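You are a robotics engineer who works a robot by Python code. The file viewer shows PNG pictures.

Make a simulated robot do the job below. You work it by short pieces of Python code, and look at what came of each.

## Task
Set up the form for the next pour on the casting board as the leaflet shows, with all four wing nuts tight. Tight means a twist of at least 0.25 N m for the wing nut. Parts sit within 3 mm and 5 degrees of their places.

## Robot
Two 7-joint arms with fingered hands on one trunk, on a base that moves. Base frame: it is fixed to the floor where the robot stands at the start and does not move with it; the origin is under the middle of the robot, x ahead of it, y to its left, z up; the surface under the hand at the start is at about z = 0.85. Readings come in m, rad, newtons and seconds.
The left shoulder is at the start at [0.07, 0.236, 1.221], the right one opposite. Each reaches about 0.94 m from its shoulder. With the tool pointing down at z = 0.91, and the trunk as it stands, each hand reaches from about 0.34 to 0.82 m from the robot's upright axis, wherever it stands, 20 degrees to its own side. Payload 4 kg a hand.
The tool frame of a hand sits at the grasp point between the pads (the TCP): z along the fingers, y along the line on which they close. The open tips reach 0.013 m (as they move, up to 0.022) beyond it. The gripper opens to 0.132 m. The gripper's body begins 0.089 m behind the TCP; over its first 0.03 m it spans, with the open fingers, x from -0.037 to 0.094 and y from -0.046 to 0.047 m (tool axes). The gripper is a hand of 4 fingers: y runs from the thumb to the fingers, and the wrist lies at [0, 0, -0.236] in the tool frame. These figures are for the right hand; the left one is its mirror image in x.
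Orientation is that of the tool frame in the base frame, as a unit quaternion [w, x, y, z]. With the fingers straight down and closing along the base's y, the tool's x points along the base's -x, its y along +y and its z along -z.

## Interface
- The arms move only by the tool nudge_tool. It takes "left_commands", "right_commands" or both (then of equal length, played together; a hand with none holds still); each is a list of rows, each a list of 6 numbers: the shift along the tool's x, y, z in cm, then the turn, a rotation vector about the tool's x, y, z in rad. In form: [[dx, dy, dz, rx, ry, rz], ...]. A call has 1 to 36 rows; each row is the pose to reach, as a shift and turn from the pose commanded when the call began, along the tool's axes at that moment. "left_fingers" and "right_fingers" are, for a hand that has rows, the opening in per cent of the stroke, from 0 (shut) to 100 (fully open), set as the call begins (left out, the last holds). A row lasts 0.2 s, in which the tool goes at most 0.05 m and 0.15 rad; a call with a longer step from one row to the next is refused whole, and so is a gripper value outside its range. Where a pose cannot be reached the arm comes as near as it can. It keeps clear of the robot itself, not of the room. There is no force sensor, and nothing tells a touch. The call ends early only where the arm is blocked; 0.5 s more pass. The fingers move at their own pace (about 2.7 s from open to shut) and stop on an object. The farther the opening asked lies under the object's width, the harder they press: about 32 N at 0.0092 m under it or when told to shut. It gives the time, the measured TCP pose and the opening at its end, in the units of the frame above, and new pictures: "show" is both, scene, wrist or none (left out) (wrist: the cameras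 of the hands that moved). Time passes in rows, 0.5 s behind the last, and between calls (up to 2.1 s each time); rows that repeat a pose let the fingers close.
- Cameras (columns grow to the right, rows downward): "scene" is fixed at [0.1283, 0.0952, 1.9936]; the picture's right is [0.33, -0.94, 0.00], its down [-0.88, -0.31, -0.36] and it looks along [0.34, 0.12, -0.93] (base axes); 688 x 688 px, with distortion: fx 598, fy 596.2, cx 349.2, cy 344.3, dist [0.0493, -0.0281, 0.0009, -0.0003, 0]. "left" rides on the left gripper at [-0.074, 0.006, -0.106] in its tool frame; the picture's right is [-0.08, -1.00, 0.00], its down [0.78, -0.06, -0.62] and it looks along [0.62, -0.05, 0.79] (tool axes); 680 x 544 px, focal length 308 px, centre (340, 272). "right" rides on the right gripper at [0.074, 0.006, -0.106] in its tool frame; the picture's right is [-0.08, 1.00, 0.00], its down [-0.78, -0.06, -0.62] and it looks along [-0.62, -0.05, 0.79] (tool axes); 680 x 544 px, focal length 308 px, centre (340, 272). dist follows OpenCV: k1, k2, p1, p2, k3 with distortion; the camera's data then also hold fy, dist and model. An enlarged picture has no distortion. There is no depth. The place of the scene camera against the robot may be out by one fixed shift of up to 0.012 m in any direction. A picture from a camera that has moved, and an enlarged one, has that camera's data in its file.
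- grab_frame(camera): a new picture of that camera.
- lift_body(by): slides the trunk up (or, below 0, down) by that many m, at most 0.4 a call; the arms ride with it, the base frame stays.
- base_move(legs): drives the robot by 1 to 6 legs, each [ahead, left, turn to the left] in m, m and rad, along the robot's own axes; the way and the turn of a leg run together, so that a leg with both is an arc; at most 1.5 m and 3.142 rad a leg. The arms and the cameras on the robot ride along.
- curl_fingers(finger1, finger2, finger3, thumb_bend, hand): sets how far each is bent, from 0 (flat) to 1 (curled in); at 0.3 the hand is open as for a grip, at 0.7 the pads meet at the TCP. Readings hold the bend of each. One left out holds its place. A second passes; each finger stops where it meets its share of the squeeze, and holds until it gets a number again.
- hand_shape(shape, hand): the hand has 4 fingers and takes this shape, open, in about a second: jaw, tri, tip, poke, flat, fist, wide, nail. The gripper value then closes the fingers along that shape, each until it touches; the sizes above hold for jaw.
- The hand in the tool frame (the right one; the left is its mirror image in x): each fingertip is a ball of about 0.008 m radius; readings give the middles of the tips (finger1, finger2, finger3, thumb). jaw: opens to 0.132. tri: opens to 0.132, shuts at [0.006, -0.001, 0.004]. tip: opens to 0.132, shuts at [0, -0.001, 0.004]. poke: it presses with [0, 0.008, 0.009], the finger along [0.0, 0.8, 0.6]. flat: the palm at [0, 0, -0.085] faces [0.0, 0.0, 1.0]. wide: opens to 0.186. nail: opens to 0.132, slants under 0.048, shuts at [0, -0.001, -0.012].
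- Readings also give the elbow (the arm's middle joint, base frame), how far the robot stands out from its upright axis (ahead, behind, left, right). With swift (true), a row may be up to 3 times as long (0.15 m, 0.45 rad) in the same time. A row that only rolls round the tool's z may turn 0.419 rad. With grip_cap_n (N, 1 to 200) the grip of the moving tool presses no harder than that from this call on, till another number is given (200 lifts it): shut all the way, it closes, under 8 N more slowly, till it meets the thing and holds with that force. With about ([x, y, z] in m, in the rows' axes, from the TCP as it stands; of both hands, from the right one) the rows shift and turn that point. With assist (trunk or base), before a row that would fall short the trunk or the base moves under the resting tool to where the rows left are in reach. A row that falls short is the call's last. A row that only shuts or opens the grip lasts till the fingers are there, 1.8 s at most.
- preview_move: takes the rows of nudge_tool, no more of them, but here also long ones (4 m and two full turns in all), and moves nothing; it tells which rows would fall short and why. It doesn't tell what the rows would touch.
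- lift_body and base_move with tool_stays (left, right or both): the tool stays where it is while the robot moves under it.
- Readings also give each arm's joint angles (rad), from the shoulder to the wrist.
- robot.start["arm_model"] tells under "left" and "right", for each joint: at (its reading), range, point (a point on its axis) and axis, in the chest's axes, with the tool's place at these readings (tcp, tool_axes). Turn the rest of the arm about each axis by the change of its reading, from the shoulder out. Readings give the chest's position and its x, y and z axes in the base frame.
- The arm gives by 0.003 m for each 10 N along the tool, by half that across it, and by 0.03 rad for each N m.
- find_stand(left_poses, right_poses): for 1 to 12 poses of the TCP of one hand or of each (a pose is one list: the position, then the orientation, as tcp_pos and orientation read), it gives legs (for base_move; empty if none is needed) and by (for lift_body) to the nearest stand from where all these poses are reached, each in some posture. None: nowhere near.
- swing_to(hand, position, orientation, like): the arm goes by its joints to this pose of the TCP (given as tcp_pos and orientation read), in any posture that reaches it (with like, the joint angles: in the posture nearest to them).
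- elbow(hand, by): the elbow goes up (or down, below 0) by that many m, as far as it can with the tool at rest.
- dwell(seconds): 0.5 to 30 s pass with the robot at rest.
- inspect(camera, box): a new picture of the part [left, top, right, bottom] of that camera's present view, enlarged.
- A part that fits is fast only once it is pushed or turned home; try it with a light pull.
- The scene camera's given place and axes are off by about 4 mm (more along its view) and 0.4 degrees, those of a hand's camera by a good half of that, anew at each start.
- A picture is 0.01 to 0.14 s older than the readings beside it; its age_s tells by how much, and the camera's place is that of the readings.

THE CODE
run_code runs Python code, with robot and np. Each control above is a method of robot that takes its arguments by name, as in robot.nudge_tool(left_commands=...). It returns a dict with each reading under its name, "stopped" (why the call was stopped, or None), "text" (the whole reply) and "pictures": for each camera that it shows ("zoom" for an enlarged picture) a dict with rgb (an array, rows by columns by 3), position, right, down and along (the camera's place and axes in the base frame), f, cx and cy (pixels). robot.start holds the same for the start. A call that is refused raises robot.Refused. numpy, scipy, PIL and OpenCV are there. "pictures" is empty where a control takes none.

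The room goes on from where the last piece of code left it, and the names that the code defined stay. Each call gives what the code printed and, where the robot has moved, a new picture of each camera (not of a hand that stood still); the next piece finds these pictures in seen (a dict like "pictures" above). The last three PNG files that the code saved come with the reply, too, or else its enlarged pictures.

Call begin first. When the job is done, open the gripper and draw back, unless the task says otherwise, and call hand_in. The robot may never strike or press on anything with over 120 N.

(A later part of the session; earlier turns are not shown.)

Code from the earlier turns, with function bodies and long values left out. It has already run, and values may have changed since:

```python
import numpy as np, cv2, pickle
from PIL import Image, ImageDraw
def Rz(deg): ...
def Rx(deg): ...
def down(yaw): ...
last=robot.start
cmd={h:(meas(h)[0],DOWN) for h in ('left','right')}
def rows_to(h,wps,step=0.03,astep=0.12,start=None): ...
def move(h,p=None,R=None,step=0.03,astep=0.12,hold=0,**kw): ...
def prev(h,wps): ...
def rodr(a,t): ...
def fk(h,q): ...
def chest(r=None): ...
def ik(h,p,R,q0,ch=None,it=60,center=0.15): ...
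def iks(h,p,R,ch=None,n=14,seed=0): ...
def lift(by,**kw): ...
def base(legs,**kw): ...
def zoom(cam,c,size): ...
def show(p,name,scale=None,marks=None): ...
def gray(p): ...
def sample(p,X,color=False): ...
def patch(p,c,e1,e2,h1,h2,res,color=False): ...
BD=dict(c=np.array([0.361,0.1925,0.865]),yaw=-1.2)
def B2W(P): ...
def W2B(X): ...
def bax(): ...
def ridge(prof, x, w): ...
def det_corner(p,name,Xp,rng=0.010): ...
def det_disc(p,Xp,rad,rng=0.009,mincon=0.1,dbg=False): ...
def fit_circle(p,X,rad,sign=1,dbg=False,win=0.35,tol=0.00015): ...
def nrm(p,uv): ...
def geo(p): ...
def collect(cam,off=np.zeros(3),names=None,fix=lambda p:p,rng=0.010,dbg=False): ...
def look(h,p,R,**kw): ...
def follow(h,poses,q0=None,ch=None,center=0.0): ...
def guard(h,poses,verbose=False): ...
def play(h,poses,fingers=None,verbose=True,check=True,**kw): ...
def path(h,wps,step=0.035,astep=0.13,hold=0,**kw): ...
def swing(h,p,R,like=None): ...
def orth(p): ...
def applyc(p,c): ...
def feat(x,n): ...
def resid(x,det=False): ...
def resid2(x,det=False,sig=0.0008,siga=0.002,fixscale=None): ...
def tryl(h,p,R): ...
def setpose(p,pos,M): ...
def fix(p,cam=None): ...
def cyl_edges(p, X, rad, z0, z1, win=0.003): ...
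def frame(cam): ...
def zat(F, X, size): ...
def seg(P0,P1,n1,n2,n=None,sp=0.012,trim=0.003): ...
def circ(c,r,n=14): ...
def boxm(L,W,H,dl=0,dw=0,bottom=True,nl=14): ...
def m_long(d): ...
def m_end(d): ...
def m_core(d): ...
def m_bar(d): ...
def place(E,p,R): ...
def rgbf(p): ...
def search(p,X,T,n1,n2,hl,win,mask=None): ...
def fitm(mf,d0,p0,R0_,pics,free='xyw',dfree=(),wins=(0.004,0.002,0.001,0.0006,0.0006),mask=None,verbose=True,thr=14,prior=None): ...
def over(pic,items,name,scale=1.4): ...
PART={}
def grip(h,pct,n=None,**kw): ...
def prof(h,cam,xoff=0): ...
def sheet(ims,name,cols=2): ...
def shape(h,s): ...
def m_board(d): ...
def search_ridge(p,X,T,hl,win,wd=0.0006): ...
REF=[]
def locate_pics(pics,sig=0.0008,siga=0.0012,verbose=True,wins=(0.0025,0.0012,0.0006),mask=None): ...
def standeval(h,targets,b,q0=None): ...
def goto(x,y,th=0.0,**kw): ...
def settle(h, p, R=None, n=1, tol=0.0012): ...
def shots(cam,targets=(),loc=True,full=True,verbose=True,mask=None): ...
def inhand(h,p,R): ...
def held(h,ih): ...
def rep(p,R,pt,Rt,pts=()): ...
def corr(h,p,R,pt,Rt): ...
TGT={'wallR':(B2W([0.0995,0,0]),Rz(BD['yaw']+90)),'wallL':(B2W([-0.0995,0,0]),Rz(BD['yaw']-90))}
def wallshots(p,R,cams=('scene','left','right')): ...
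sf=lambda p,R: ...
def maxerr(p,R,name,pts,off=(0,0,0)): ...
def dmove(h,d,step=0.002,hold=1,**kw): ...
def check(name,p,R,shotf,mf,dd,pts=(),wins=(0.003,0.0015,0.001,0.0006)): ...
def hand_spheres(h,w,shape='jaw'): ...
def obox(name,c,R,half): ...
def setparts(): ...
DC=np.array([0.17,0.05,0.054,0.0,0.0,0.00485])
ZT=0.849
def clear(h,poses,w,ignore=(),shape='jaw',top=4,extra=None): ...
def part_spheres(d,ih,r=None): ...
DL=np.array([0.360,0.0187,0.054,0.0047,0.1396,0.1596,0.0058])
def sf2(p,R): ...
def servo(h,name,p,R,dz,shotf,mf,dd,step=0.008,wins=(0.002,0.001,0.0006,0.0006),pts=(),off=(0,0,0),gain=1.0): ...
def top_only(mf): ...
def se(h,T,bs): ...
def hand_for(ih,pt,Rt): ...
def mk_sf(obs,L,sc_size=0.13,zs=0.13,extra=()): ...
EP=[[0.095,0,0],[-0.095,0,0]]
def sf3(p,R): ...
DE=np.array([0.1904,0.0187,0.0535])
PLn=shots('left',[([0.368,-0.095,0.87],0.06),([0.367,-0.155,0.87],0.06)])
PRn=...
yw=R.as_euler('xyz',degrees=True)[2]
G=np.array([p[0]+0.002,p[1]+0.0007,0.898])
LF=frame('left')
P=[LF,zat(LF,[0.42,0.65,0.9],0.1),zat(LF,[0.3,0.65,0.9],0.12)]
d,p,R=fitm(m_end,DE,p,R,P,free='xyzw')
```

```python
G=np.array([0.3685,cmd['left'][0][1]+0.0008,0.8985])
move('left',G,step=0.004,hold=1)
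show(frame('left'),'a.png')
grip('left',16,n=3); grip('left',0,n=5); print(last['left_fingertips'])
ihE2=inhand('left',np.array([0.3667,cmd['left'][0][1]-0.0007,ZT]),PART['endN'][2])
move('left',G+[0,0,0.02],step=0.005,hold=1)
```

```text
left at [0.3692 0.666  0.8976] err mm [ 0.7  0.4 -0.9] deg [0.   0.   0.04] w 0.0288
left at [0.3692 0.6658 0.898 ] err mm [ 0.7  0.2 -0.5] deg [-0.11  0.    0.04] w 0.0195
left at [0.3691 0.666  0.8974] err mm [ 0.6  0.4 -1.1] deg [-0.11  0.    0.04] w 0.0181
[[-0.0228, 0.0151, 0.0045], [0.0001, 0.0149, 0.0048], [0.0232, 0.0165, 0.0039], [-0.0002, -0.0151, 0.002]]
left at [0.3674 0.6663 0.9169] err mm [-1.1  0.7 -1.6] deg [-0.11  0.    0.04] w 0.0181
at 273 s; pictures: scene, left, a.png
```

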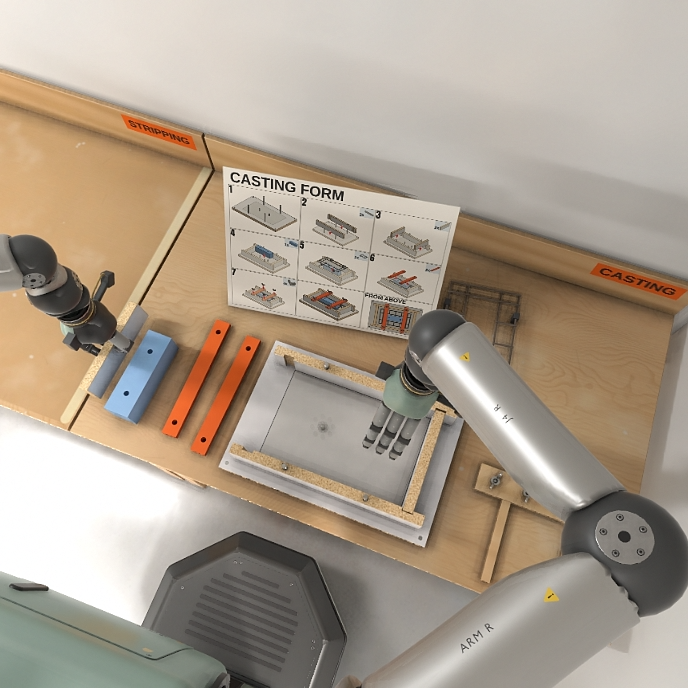

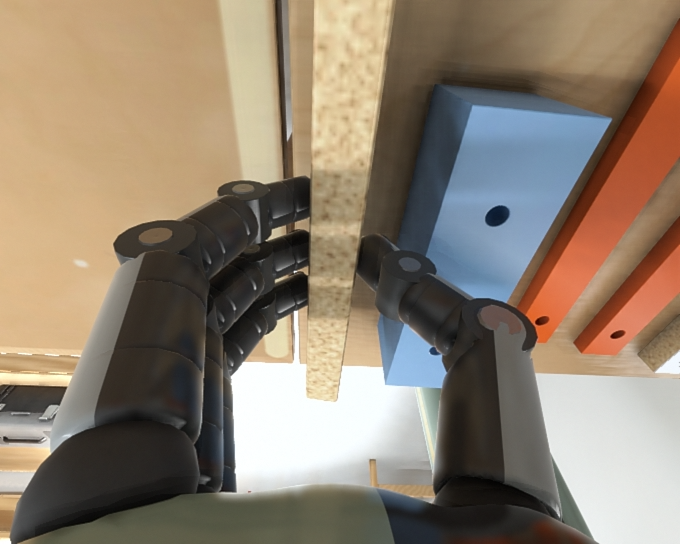

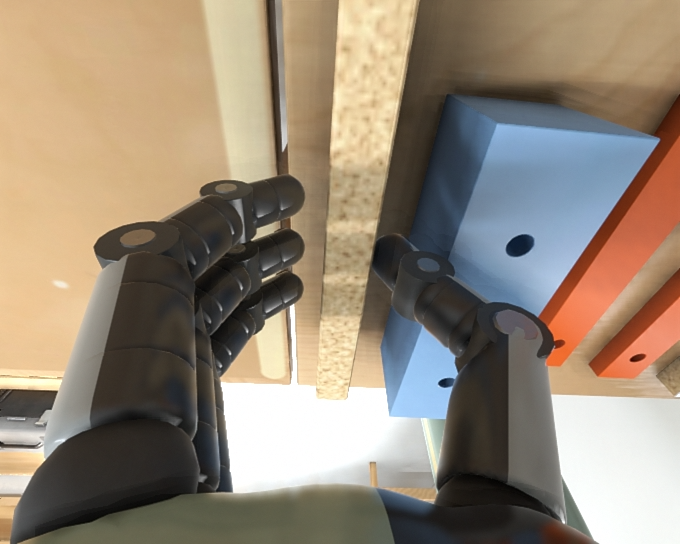

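```python
a,A=hand_for(ihE2,TGT['endN'][0]+[0,0,0.075],TGT['endN'][1])
wps=[(G+[0,0,0.13],cmd['left'][1]),(a+[0,0,0.035],A),(a,A)]
clear('left',rows_to('left',wps,0.01),0.018,ignore=['endN','table'],extra=part_spheres(DE,ihE2))
path('left',wps,step=0.02,astep=0.09,hold=2)
move('right',[0.36,0.14,1.02],Rx(14)*down(90),step=0.02,hold=1); print(last['right_elbow'])
REF[:]=[(top_only(m_long)(DL),)+PART[n][1:] for n in ('wallR','wallL')]
def sf4(p,R):
    w=lambda x,z:p+R.apply([x,0,z])
    return shots('scene',[(w(-0.075,0.03),0.11),(w(0.075,0.03),0.11)],full=False)+shots('right',[(w(0.06,0.01),0.13),(w(-0.06,0.01),0.13)])+shots('left',[(w(-0.08,0.05),0.1),(w(0.05,0.05),0.07)])
p,R=held('left',ihE2); P=sf4(p,R)
d,p,R=fitm(m_end,DE,p,R,P,free='xyzuvw',wins=(0.006,0.004,0.003,0.002,0.001,0.0006)); rep(p,R,*TGT['endN'],EP)
sheet([over(q,[(m_end(DE),p,R)],'a.png',1) for q in (P[0],P[1],P[3],P[4])],'a.png')
```

```text
clear [('core', np.float64(20.6), (0.0, -21.0, 11.0)), ('wallR', np.float64(21.1), (-84.0, -1.0, 40.0)), ('wallL', np.float64(21.2), (88.0, -1.0, 40.0)), ('studNL', np.float64(62.2), (88.0, -1.0, 40.0))]
left at [0.3592 0.3415 0.9908] err mm [-2.9 -1.4 -0.6] deg [ 0.12  0.23 -0.06] w 0.0181
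right at [0.3609 0.141  1.0209] err mm [0.9 1.  0.9] deg [ 0.14 -0.13 -0.26] w 0.1313
[0.1915, -0.145, 1.4242]
loc right [-0.2  -1.08  0.59] [-0.077  0.036 -0.004] inl 137 228 sd [0.2  0.17 0.13]
loc left [ 0.26  0.51 -1.28] [ 0.019 -0.028 -0.023] inl 54 67 sd [0.28 0.26 0.21]
fit p [0.3593 0.3397 0.9441] eul [-5.74 -0.1  -1.18] d  inl [(14, 27), (10, 19), (13, 44), (15, 16), (23, 26), (25, 29), (15, 15), (7, 8)] sd [0.08 0.07 0.04 0.14 0.07 0.05]
off mm [-0.96 -2.45 77.18] deg [-5.74 -0.09 -0.1 ] [array([-0.96, -2.6 , 77.34]), array([-0.96, -2.29, 77.02])]
at 281 s; pictures: scene, right, left, a.png
```

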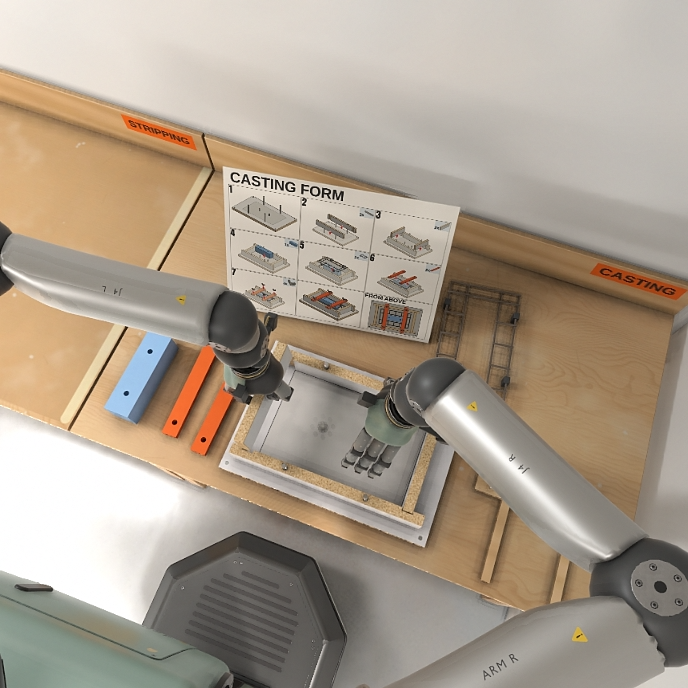

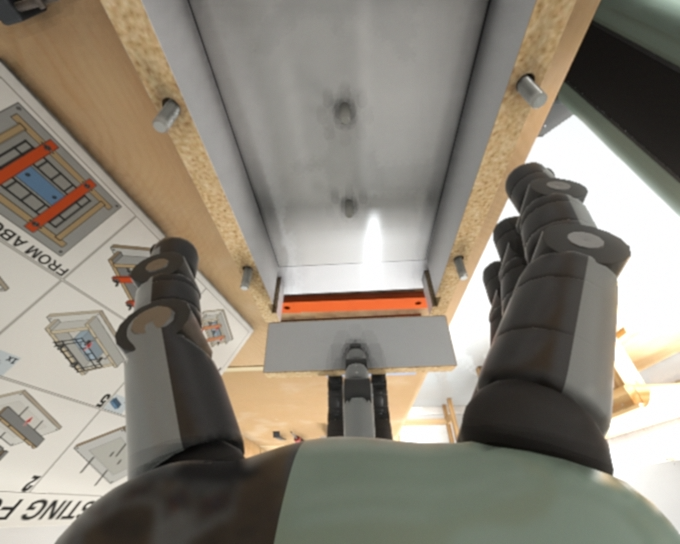

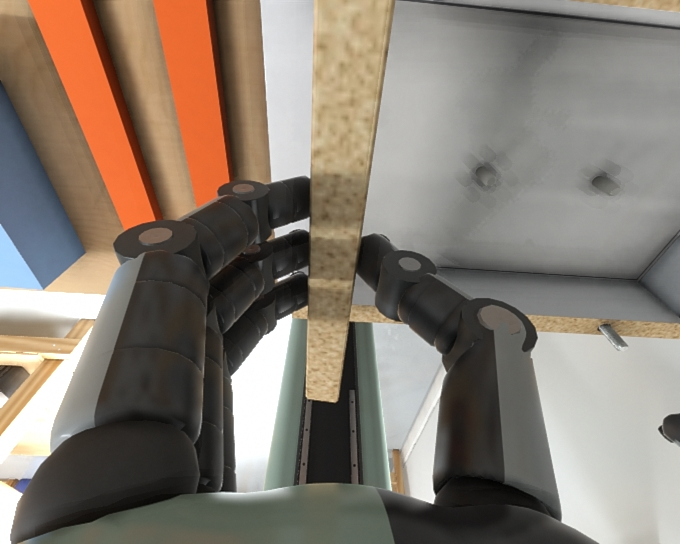

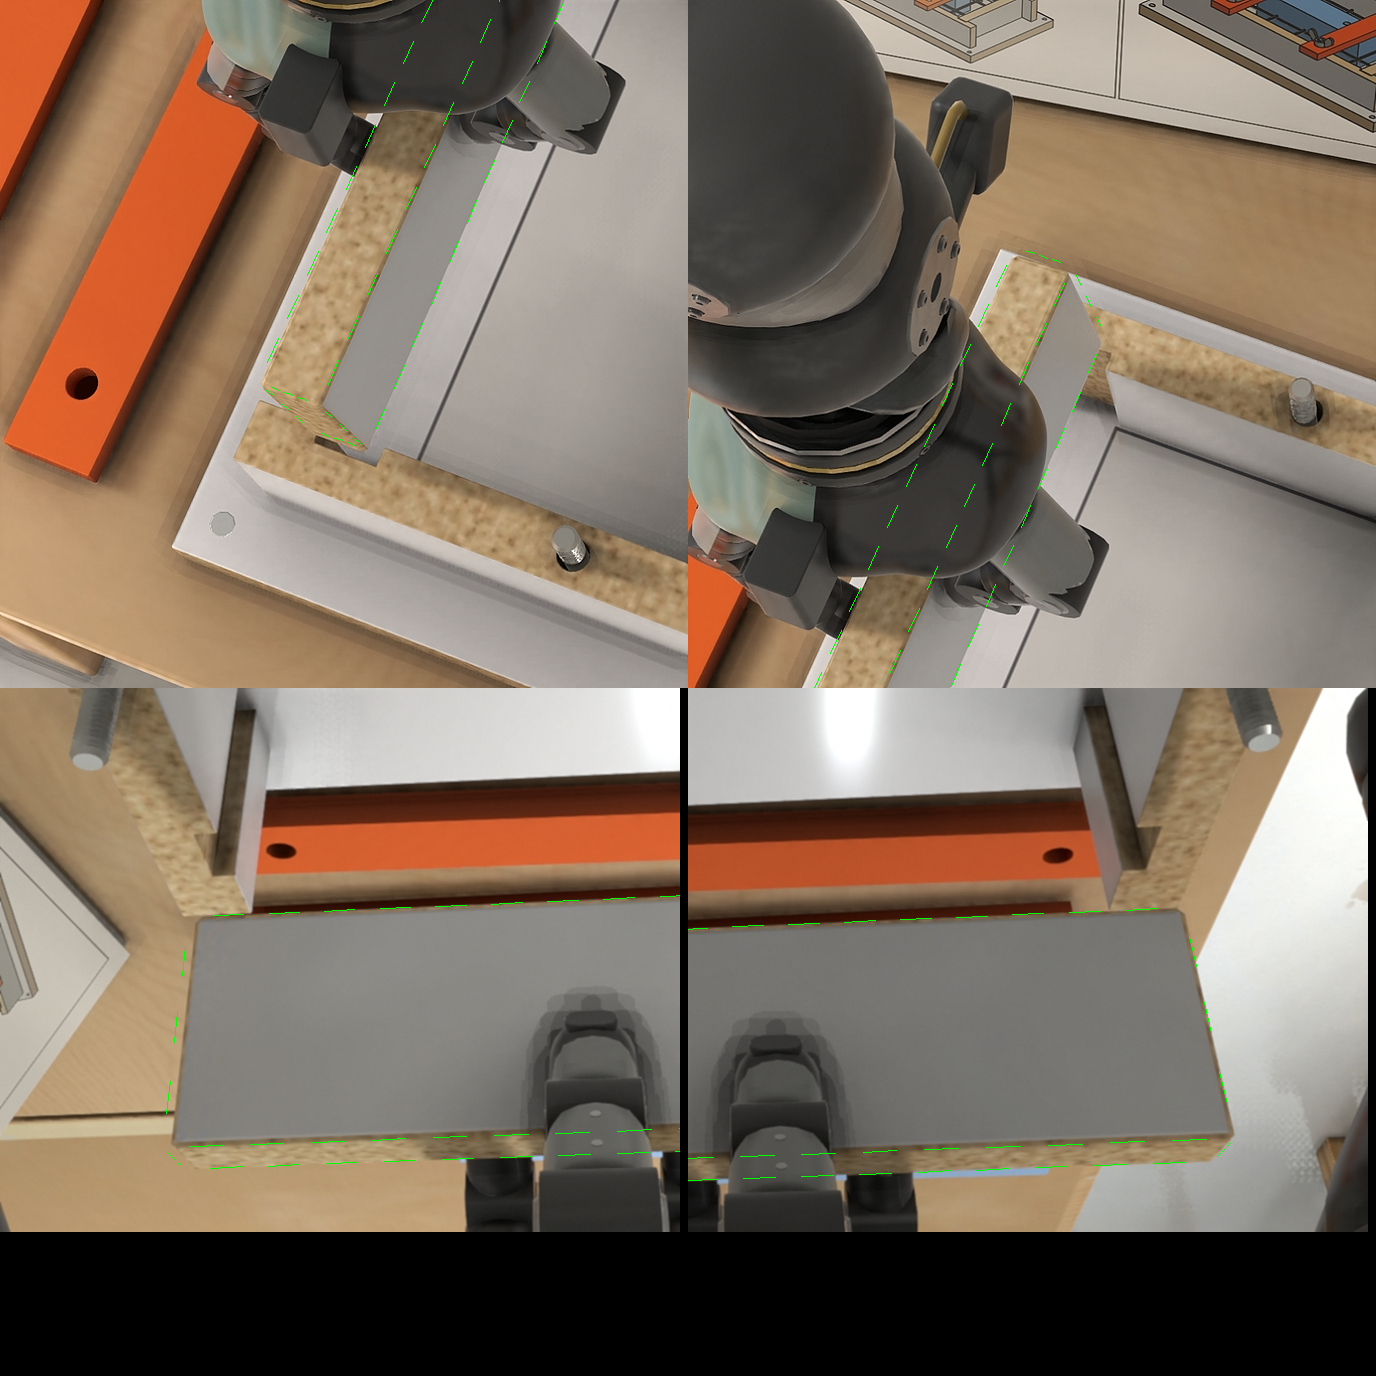

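```python
d,p,R=fitm(m_end,[0.1886,0.0187,0.0535],p-[0.0008,0,0],R,P,free='xyzuvw',dfree=[0,1,2],wins=(0.001,0.0006,0.0006)); rep(p,R,*TGT['endN'],EP)
DE2=d.copy()
p,R,P=servo('left','endN',p,R,0.063,sf4,m_end,DE2,pts=EP)
for i in range(3):
    p,R,P=servo('left','endN',p,R,0.0575,sf4,m_end,DE2,pts=EP,gain=0.6)
    if maxerr(p,R,'endN',EP)<0.0007: break
sheet([over(q,[(m_end(DE2),p,R)],'a.png',1) for q in (P[0],P[1],P[3],P[4])],'a.png')
```

```text
fit p [0.3584 0.3398 0.944 ] eul [-5.66 -0.11 -1.17] d [188.57  18.76  53.57] inl [(11, 27), (9, 21), (18, 48), (18, 19), (22, 25), (26, 29), (15, 15), (8, 8)] sd [0.06 0.08 0.06 0.16 0.07 0.05 0.13 0.06 0.08]
off mm [-1.86 -2.38 77.14] deg [-5.66 -0.1  -0.09] [array([-1.86, -2.51, 77.31]), array([-1.86, -2.24, 76.96])]
left at [0.3623 0.341  0.9771] err mm [-1.7  0.5 -0.2] deg [-0.05 -0.04 -0.15] w 0.0177
loc right [-0.26 -1.47  0.52] [-0.039  0.025  0.017] inl 135 226 sd [0.2  0.2  0.14]
loc left [-1.39 -1.01  0.16] [-0.01   0.048  0.003] inl 50 80 sd [0.26 0.25 0.19]
fit p [0.3613 0.3436 0.9295] eul [ 0.47  0.04 -1.05] d  inl [(23, 28), (14, 20), (29, 46), (20, 27), (16, 27), (25, 27), (14, 15), (8, 8)] sd [0.07 0.06 0.05 0.13 0.08 0.05]
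off mm [ 0.87  1.52 62.56] deg [0.47 0.05 0.03] [array([ 0.87,  1.57, 62.48]), array([ 0.87,  1.46, 62.63])]
left at [0.3618 0.3394 0.9717] err mm [-1.7 -0.5 -0.6] deg [ 0.24 -0.02 -0.13] w 0.0177
loc right [-0.27 -1.59  0.48] [-0.045  0.028  0.012] inl 140 239 sd [0.19 0.19 0.14]
loc left [-0.2  -0.89 -0.51] [-0.005  0.     0.003] inl 44 75 sd [0.26 0.25 0.21]
fit p [0.3605 0.3419 0.9247] eul [ 0.17  0.1  -1.02] d  inl [(17, 28), (7, 15), (26, 51), (15, 23), (16, 25), (26, 27), (14, 15), (9, 9)] sd [0.07 0.07 0.05 0.14 0.08 0.05]
off mm [ 0.14 -0.25 57.8 ] deg [0.17 0.1  0.07] [array([ 0.14, -0.14, 57.63]), array([ 0.15, -0.36, 57.97])]
at 283 s; pictures: scene, left, a.png
```

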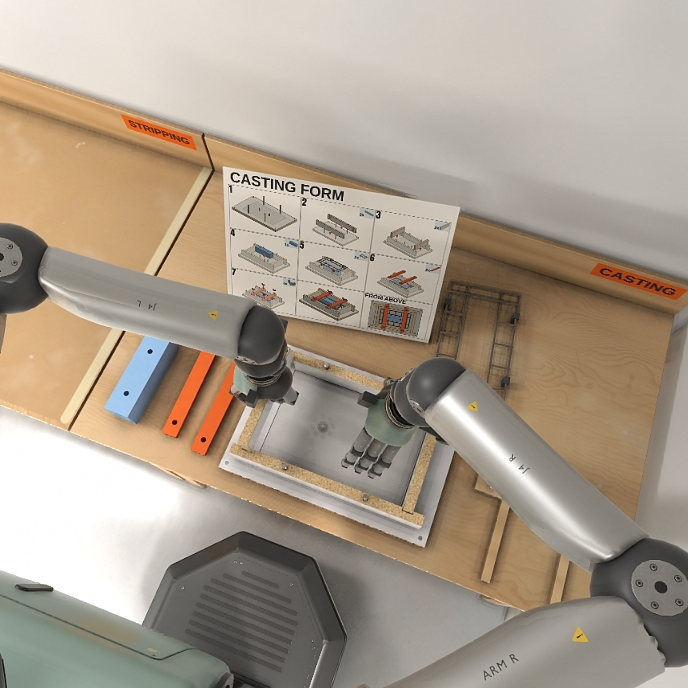

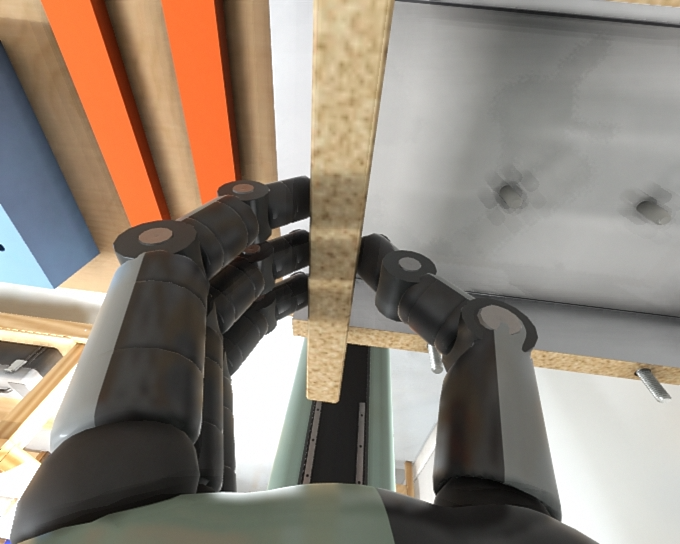

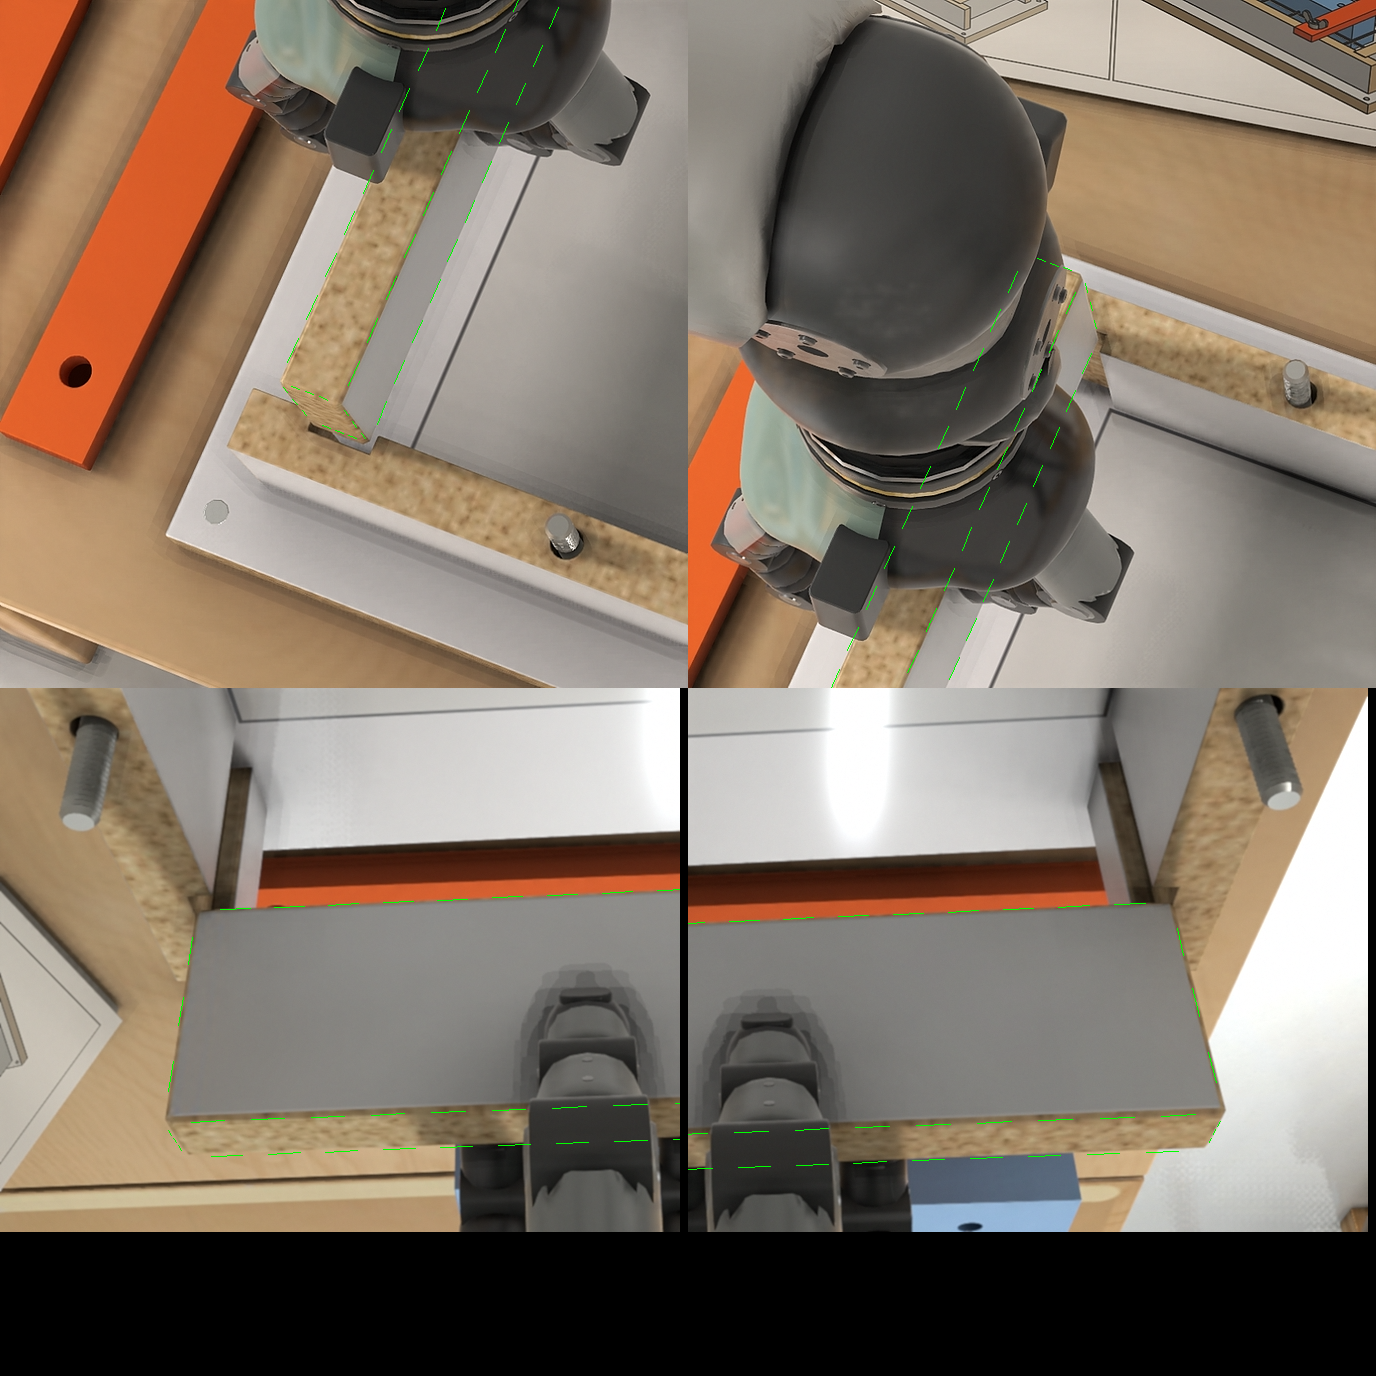

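```python
for dz in (0.010,0.015,0.015,0.014):
    dmove('left',[0,0,-dz],step=0.0015 if dz<0.012 else 0.0025)
    z0=p[2]-dz
    p,R,P=check('endN',p+[0,0,-dz],R,sf4,m_end,DE2,EP)
    if p[2]-z0>0.0025 or abs(R.as_euler('xyz',degrees=True)[1])>1: print('lag'); break
sheet([over(q,[(m_end(DE2),p,R)],'a.png',1) for q in (P[0],P[1],P[3],P[4])],'a.png')
```

```text
left at [0.3614 0.3399 0.9599] err mm [-2.1  0.  -2.4] deg [ 0.24 -0.02 -0.13] w 0.0177
loc right [-0.25 -1.61  0.48] [-0.043  0.023  0.007] inl 135 223 sd [0.19 0.2  0.15]
loc left [-0.    0.52 -0.  ] [0.034 0.001 0.021] inl 55 85 sd [0.25 0.23 0.2 ]
fit p [0.3605 0.3419 0.9143] eul [-0.14  0.06 -1.15] d  inl [(17, 31), (8, 18), (35, 49), (15, 22), (15, 24), (24, 26), (14, 14), (9, 9)] sd [0.08 0.07 0.05 0.14 0.08 0.05]
off mm [ 0.1  -0.2  47.38] deg [-0.14  0.06 -0.06] [array([ 0.1 , -0.3 , 47.28]), array([ 0.1 , -0.09, 47.48])]
left at [0.3634 0.3398 0.9461] err mm [-0.1 -0.1 -1.2] deg [ 0.24 -0.02 -0.13] w 0.0177
loc right [-0.25 -1.32  0.59] [-0.084  0.024  0.004] inl 117 190 sd [0.19 0.2  0.15]
loc left [-0.53  2.09 -0.39] [ 0.053  0.021 -0.012] inl 54 76 sd [0.24 0.17 0.18]
fit p [0.3607 0.3451 0.8982] eul [ 1.93  0.13 -1.02] d  inl [(7, 16), (4, 12), (13, 47), (21, 21), (23, 24), (11, 25), (8, 12), (7, 8)] sd [0.1  0.11 0.05 0.2  0.09 0.08]
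off mm [ 0.24  2.97 31.33] deg [1.93 0.13 0.06] [array([ 0.24,  3.07, 31.12]), array([ 0.24,  2.86, 31.54])]
left at [0.3646 0.3401 0.9305] err mm [ 1.1  0.2 -1.8] deg [ 0.24 -0.02 -0.13] w 0.0177
loc right [-0.31 -0.98  0.47] [-0.041 -0.002  0.023] inl 129 188 sd [0.18 0.15 0.15]
loc left [-0.75  0.35 -1.33] [ 0.039 -0.007 -0.027] inl 52 78 sd [0.21 0.21 0.18]
fit p [0.3618 0.3443 0.8834] eul [ 2.51  0.07 -1.06] d  inl [(8, 22), (10, 17), (19, 48), (21, 23), (21, 24), (12, 24), (11, 12), (7, 7)] sd [0.14 0.1  0.05 0.18 0.08 0.08]
off mm [ 1.36  2.22 16.49] deg [2.51 0.07 0.02] [array([ 1.36,  2.26, 16.38]), array([ 1.36,  2.18, 16.6 ])]
left at [0.3616 0.3398 0.9179] err mm [-1.9 -0.1 -0.4] deg [ 0.24 -0.02 -0.13] w 0.0177
loc right [-0.27 -0.95  0.49] [-0.041  0.006  0.018] inl 140 198 sd [0.17 0.14 0.14]
loc left [-0.9  -0.78 -0.92] [-0.005  0.04  -0.046] inl 54 86 sd [0.21 0.21 0.18]
fit p [0.3608 0.3418 0.87  ] eul [-0.12  0.02 -1.13] d  inl [(11, 28), (8, 17), (3, 39), (10, 13), (6, 14), (16, 28), (12, 12), (9, 9)] sd [0.1  0.07 0.08 0.15 0.13 0.08]
off mm [ 0.43 -0.36  3.1 ] deg [-0.12  0.02 -0.04] [array([ 0.43, -0.43,  3.06]), array([ 0.43, -0.29,  3.13])]
at 289 s; pictures: scene, left, a.png
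```

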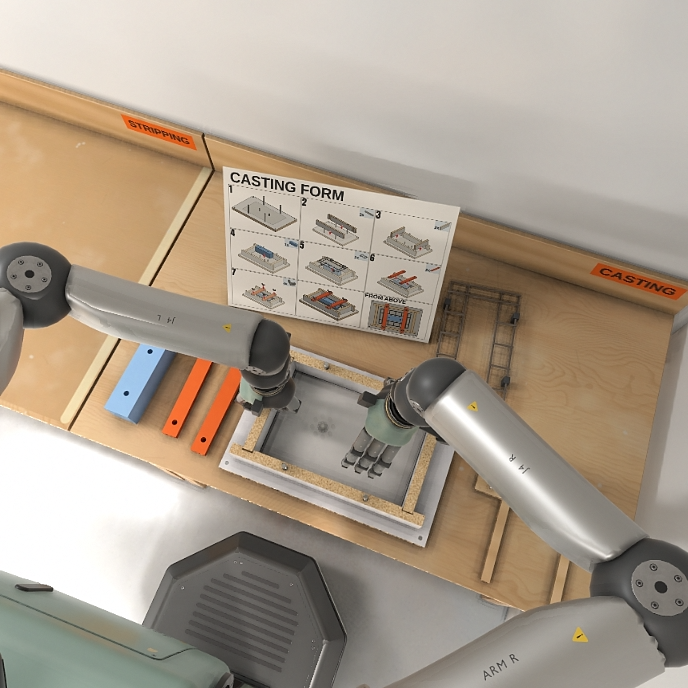

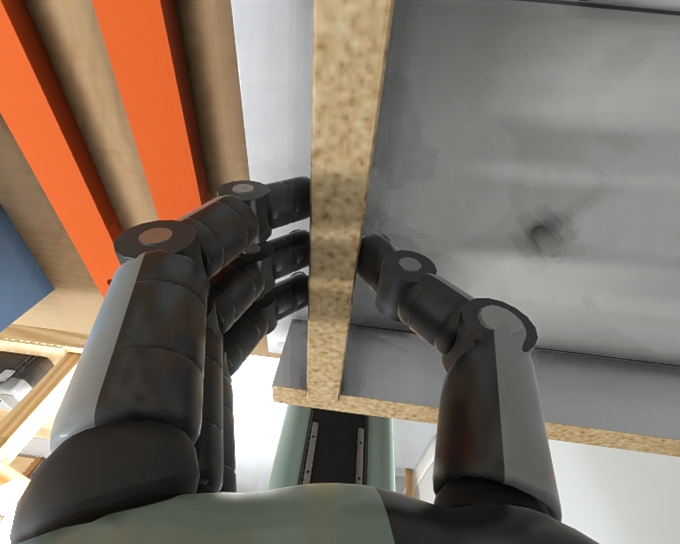

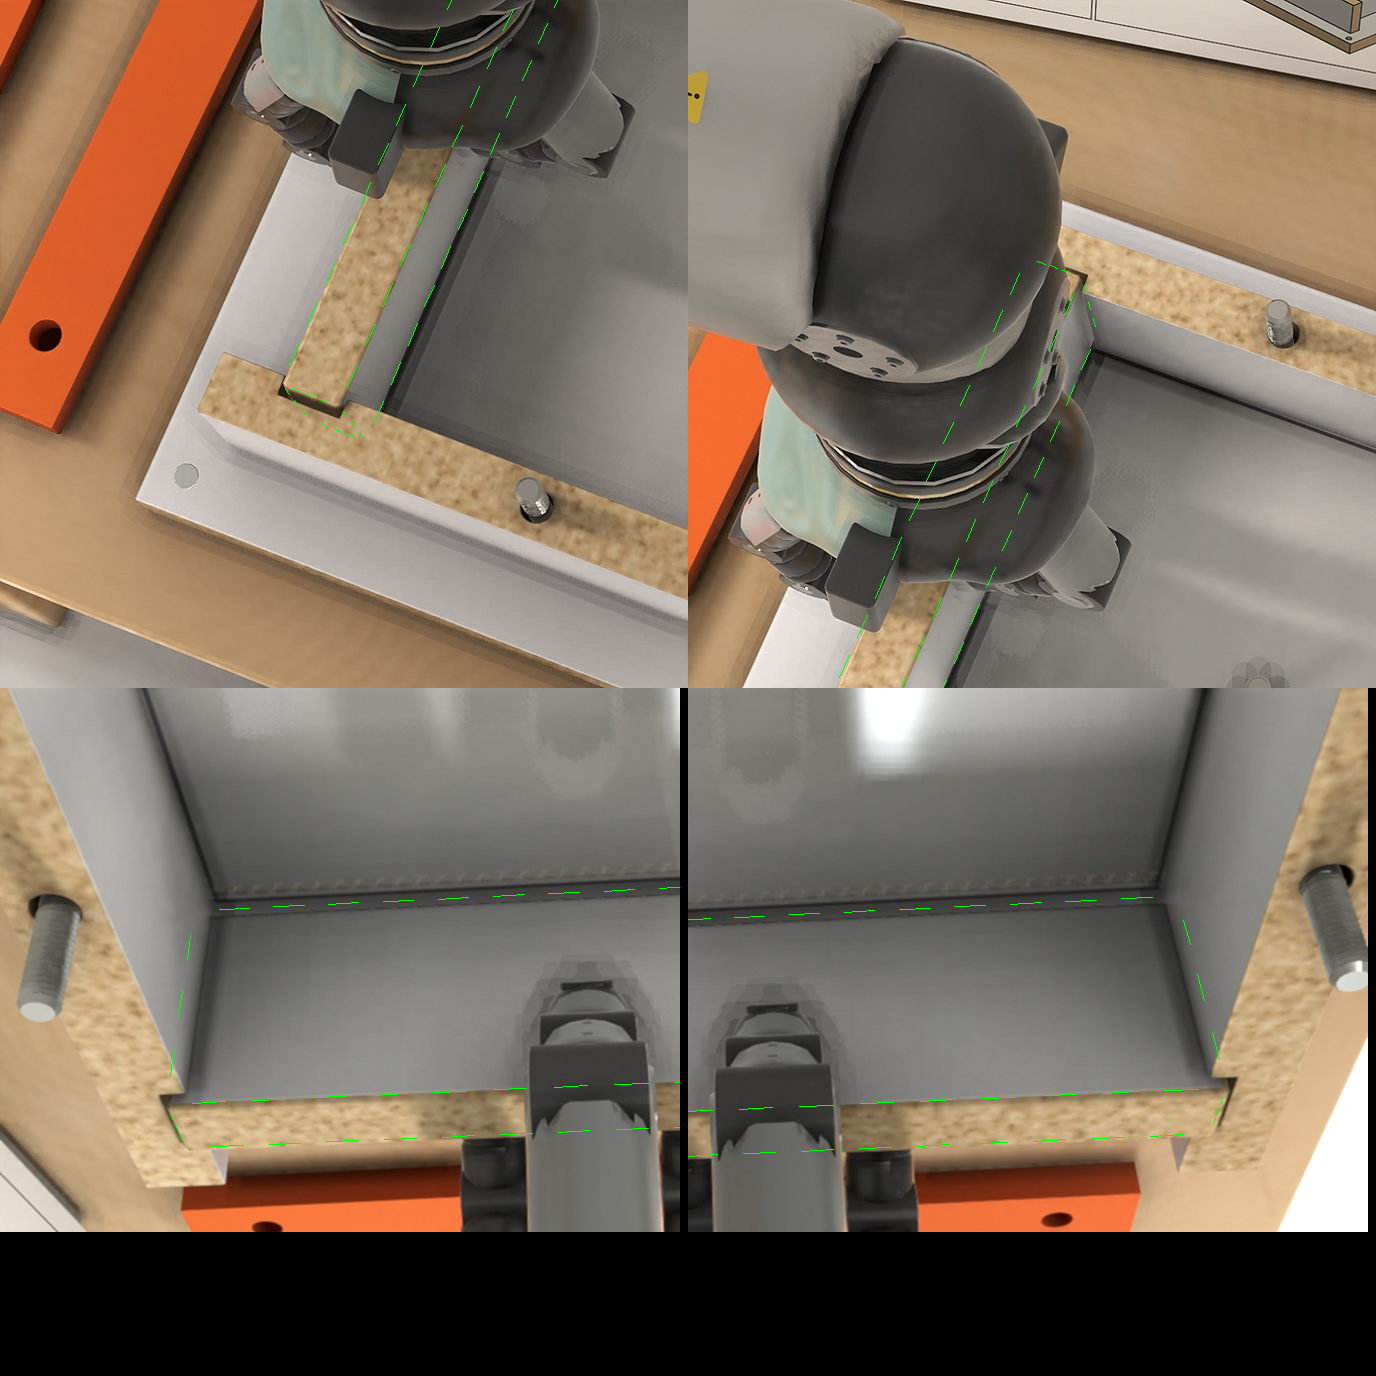

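```python
dmove('left',[0,0,-0.0046],step=0.001,hold=2)
grip('left',19,n=4); grip('left',36,n=4)
dmove('left',[0,0,0.11],step=0.015)
PART['endN']=(DE2,)+TGT['endN']; setparts()
d,p,R=PART['core']; yw=R.as_euler('xyz',degrees=True)[2]
G=np.array([p[0],p[1]-0.0007,0.890])
path('left',[([0.35,0.5,1.06],down(90)),(G+[0,0,0.12],down(180+yw))],fingers=60)
clear('left',[(G+[0,0,k],down(180+yw)) for k in np.arange(0,0.12,0.005)],0.079)
move('left',G+[0,0,0.06],hold=2)
LF=frame('left'); SF=frame('scene'); P=[LF,zat(LF,p+[0.05,0,0.05],0.1),zat(SF,p+[-0.03,0,0.03],0.16)]
d,p,R=fitm(m_core,DC,p,R,P,free='xyzw')
over(LF,[(m_core(d),p,R)],'a.png');
```

```text
left at [0.361  0.3397 0.9147] err mm [-2.5 -0.2  1. ] deg [ 0.24 -0.02 -0.13] w 0.0177
left at [0.363  0.341  0.9136] err mm [-0.5  1.1 -0.1] deg [ 0.24 -0.02 -0.13] w 0.0235
left at [0.363  0.341  0.9136] err mm [-0.5  1.1 -0.1] deg [ 0.24 -0.02 -0.13] w 0.0477
left at [0.3616 0.3404 1.0228] err mm [-1.9  0.5 -0.9] deg [ 0.24  0.09 -0.01] w 0.0477
left at [0.3371 0.6018 1.0091] err mm [-1.2  1.5 -0.9] deg [0.01 0.34 0.02] w 0.077
clear [('core', np.float64(14.3), (0.0, -49.0, 4.0)), ('table', np.float64(25.5), (0.0, 50.0, 11.0)), ('bar2', np.float64(26.2), (23.0, 50.0, 11.0)), ('bar1', np.float64(88.2), (23.0, 58.0, -17.0))]
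left at [0.3379 0.5993 0.9497] err mm [-0.4 -1.  -0.3] deg [0.12 0.23 0.02] w 0.077
fit p [0.3375 0.6014 0.8477] eul [ 0.    0.   -2.59] d  inl [(45, 58), (28, 31), (46, 67)] sd [0.06 0.04 0.1  0.09]
at 303 s; pictures: scene, left, a.png
```

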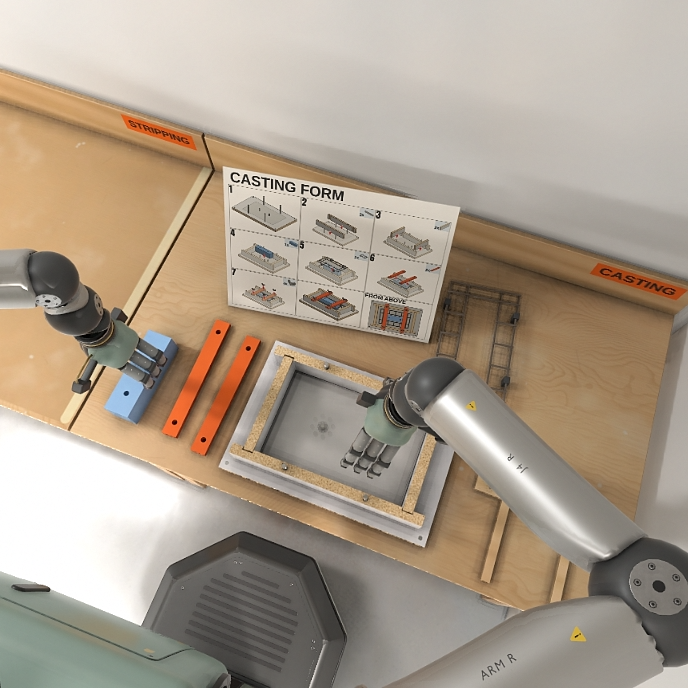

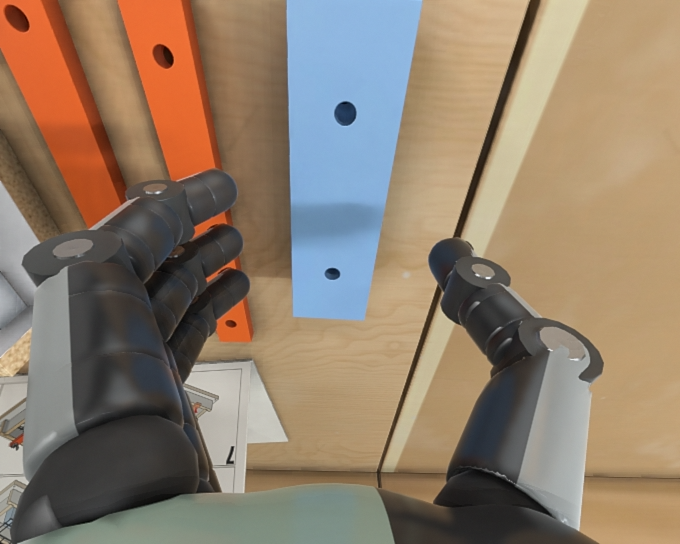

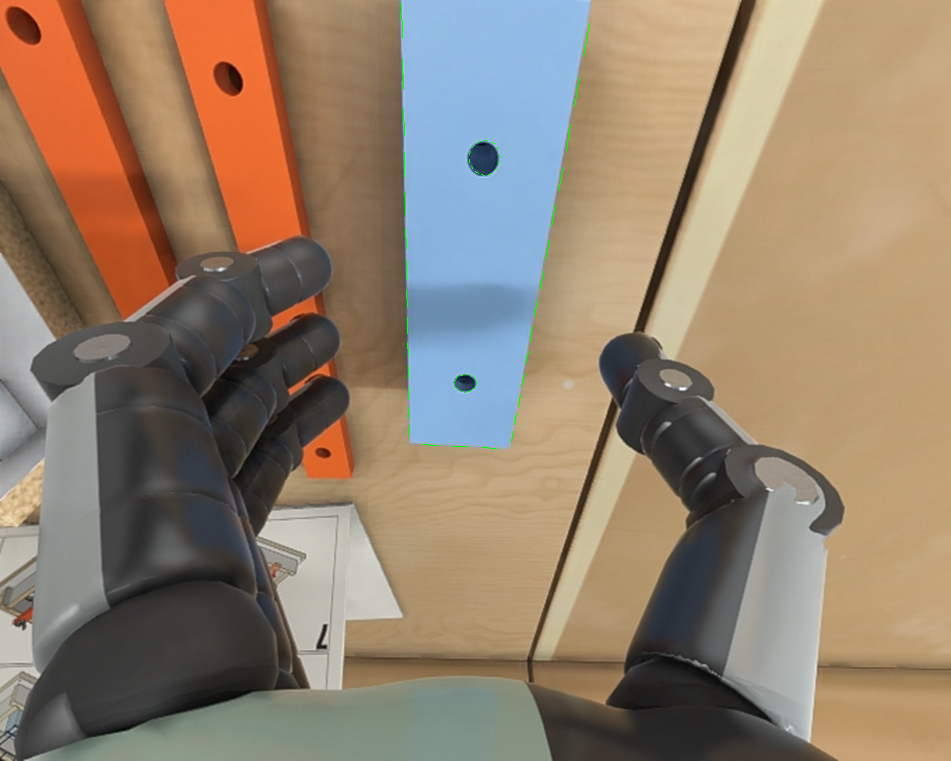

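```python
G=np.array([0.3375,0.6007,0.8915])
move('left',G,down(180-2.55),step=0.01,hold=1)
grip('left',40,n=4); grip('left',0,n=6); print(last['left_fingertips'])
ihC=inhand('left',np.array([0.3375,0.6014,ZT]),Rz(-2.55))
move('left',G+[0,0,0.02],step=0.005); move('left',G+[0,0,0.15],step=0.02)
TGT['core']=(B2W([0,0,0]),Rz(BD['yaw']-90))
bs=[(-0.124,0.333,0,1.38),(-0.124,0.333,-0.2,1.38),(-0.12,0.3,-0.2,1.38)]
se('left',[(B2W([0,0,0.043]),down(89)),(B2W([0,0,0.15]),down(89))],bs)
se('right',[([0.36,-0.02,1.05],Rx(8)*down(90))],bs)
```

```text
left at [0.3358 0.6008 0.8904] err mm [-1.7  0.1 -1.1] deg [0.12 0.23 0.14] w 0.077
left at [0.3359 0.6007 0.8904] err mm [-1.6  0.  -1.1] deg [0.12 0.23 0.14] w 0.0529
left at [0.3359 0.6009 0.89  ] err mm [-1.6  0.2 -1.5] deg [0.01 0.34 0.03] w 0.0449
[[-0.0229, 0.031, 0.0054], [0.0, 0.0311, 0.0043], [0.0229, 0.0314, 0.0053], [-0.0004, -0.0314, 0.0033]]
left at [0.3376 0.6004 0.9096] err mm [ 0.1 -0.3 -1.9] deg [0.12 0.23 0.03] w 0.0449
left at [0.3382 0.6004 1.0394] err mm [ 0.7 -0.3 -2.1] deg [0.01 0.23 0.14] w 0.0449
left (-0.124, 0.333, 0, 1.38) [(0.0, 0.12, 2, [0.26, 0.44, 1.32]), (0.0, 0.15, 2, [0.27, 0.45, 1.41])]
left (-0.124, 0.333, -0.2, 1.38) [(0.0, 0.32, 2, [0.32, 0.43, 1.38]), (0.0, 0.37, 2, [0.31, 0.45, 1.46])]
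left (-0.12, 0.3, -0.2, 1.38) [(0.0, 0.38, 3, [0.33, 0.43, 1.38]), (0.0, 0.44, 3, [0.32, 0.44, 1.47])]
right (-0.124, 0.333, 0, 1.38) [(0.0, 0.26, 3, [0.12, -0.19, 1.45])]
right (-0.124, 0.333, -0.2, 1.38) [(0.0, 0.26, 5, [0.11, -0.18, 1.43])]
right (-0.12, 0.3, -0.2, 1.38) [(0.0, 0.28, 3, [0.13, -0.19, 1.48])]
at 312 s; pictures: scene, left
```

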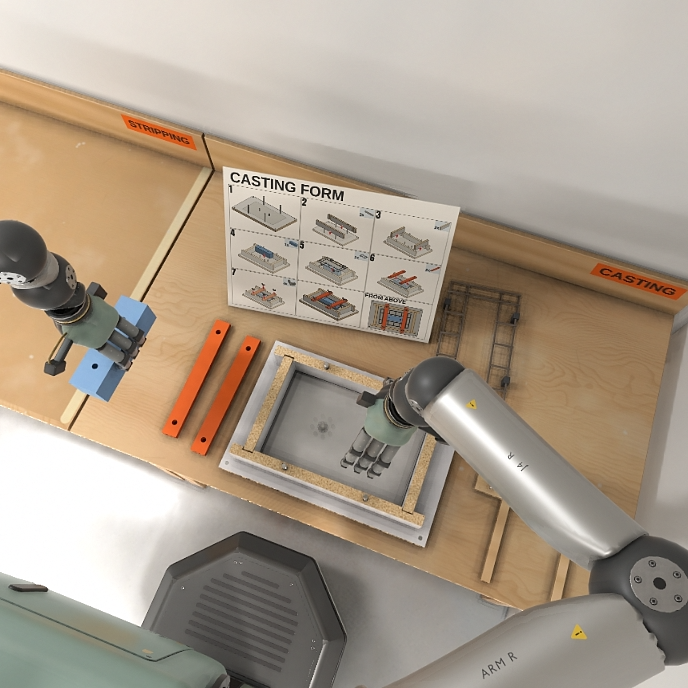

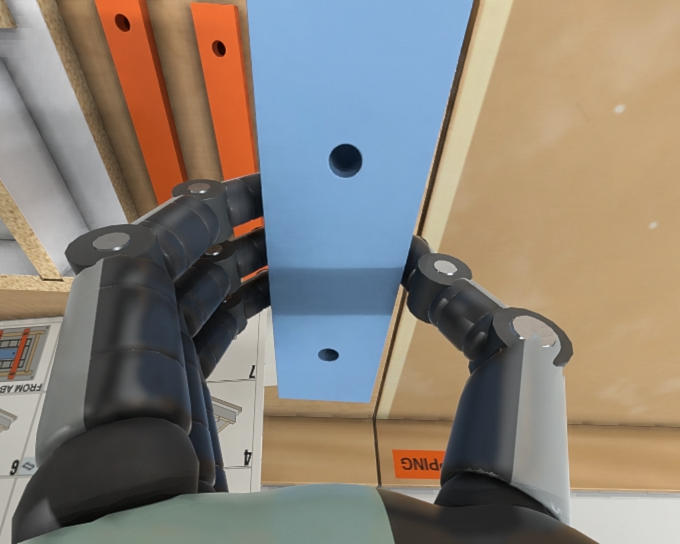

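```python
move('right',[0.36,0.10,1.06],Rx(8)*down(100),step=0.025)
goto(-0.124,0.31,-0.2)
move('right',[0.36,-0.02,1.04],Rx(6)*down(90),step=0.025); print(last['right_elbow'])
a,A=hand_for(ihC,TGT['core'][0]+[0,0,0.035],TGT['core'][1])
wps=[(np.r_[a[:2],1.04],A),(a,A)]
clear('left',rows_to('left',wps,0.01),0.046,ignore=['core'],extra=part_spheres(DC,ihC,0.012))
path('left',wps,step=0.018,astep=0.09,hold=2)
REF[:]=[(top_only(m_long)(DL),)+PART[n][1:] for n in ('wallR','wallL')]
def sf5(p,R):
    w=lambda x,z:p+R.apply([x,0,z])
    return shots('scene',[(w(0.06,0.03),0.11),(w(-0.06,0.03),0.11)],full=False)+shots('right',[(w(0.06,0.03),0.11),(B2W([0.1,-0.13,0.05]),0.14),(B2W([-0.1,-0.13,0.05]),0.14)])
p,R=held('left',ihC); P=sf5(p,R); CP=[[0.045,0,0],[-0.045,0,0]]
d,p,R=fitm(m_core,DC,p,R,P,free='xyzuvw',wins=(0.005,0.003,0.002,0.001,0.0006)); 
d,p,R=fitm(m_core,DC,p,R,P,free='xyzuvw',dfree=[0,1,2,5],wins=(0.001,0.0006)); rep(p,R,*TGT['core'],CP)
sheet([over(q,[(m_core(d),p,R)],'a.png',1) for q in (P[0],P[1],P[2],P[3])],'a.png')
```

```text
right at [0.3614 0.1014 1.0591] err mm [ 1.4  1.4 -0.9] deg [-0.04  0.21 -0.07] w 0.1313
base [-0.1257, 0.3073, -0.2] out [0.574, 0.288, 0.573, 0.559]
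elbowR [0.0819, -0.2235, 1.4573]
right at [ 0.3582 -0.0168  1.0417] err mm [-1.8  3.2  1.7] deg [-0.09  0.09 -0.08] w 0.1313
[0.1255, -0.1897, 1.4529]
clear [('board', np.float64(35.0), (-73.0, 12.0, 30.0)), ('wallL', np.float64(50.1), (-23.0, 41.0, -10.0)), ('table', np.float64(52.9), (-73.0, 12.0, 30.0)), ('wallR', np.float64(53.0), (0.0, -34.0, -1.0))]
left at [0.3568 0.1943 0.9443] err mm [-0.2  1.7 -0.1] deg [-0.16  0.   -0.05] w 0.0445
loc right [ 0.07  0.4  -0.65] [0.031 0.013 0.023] inl 226 349 sd [0.17 0.11 0.13]
fit p [0.3576 0.193  0.9018] eul [  0.87  -0.67 -91.26] d  inl [(29, 32), (25, 27), (21, 68), (27, 36), (4, 4), (0, 3)] sd [0.08 0.15 0.14 0.27 0.15 0.08]
fit p [0.3577 0.1934 0.9006] eul [  0.97  -0.27 -91.1 ] d [169.5   49.71  55.47   0.     0.     4.86] inl [(28, 31), (26, 28), (25, 68), (33, 33), (4, 4), (3, 3)] sd [0.16 0.17 0.81 0.29 0.25 0.08 0.27 0.08 0.79 0.04]
off mm [-0.08  0.72 33.74] deg [-0.27 -0.97 -0.02] [array([-0.1 ,  0.72, 33.95]), array([-0.06,  0.72, 33.53])]
at 322 s; pictures: scene, right, left, a.png
```

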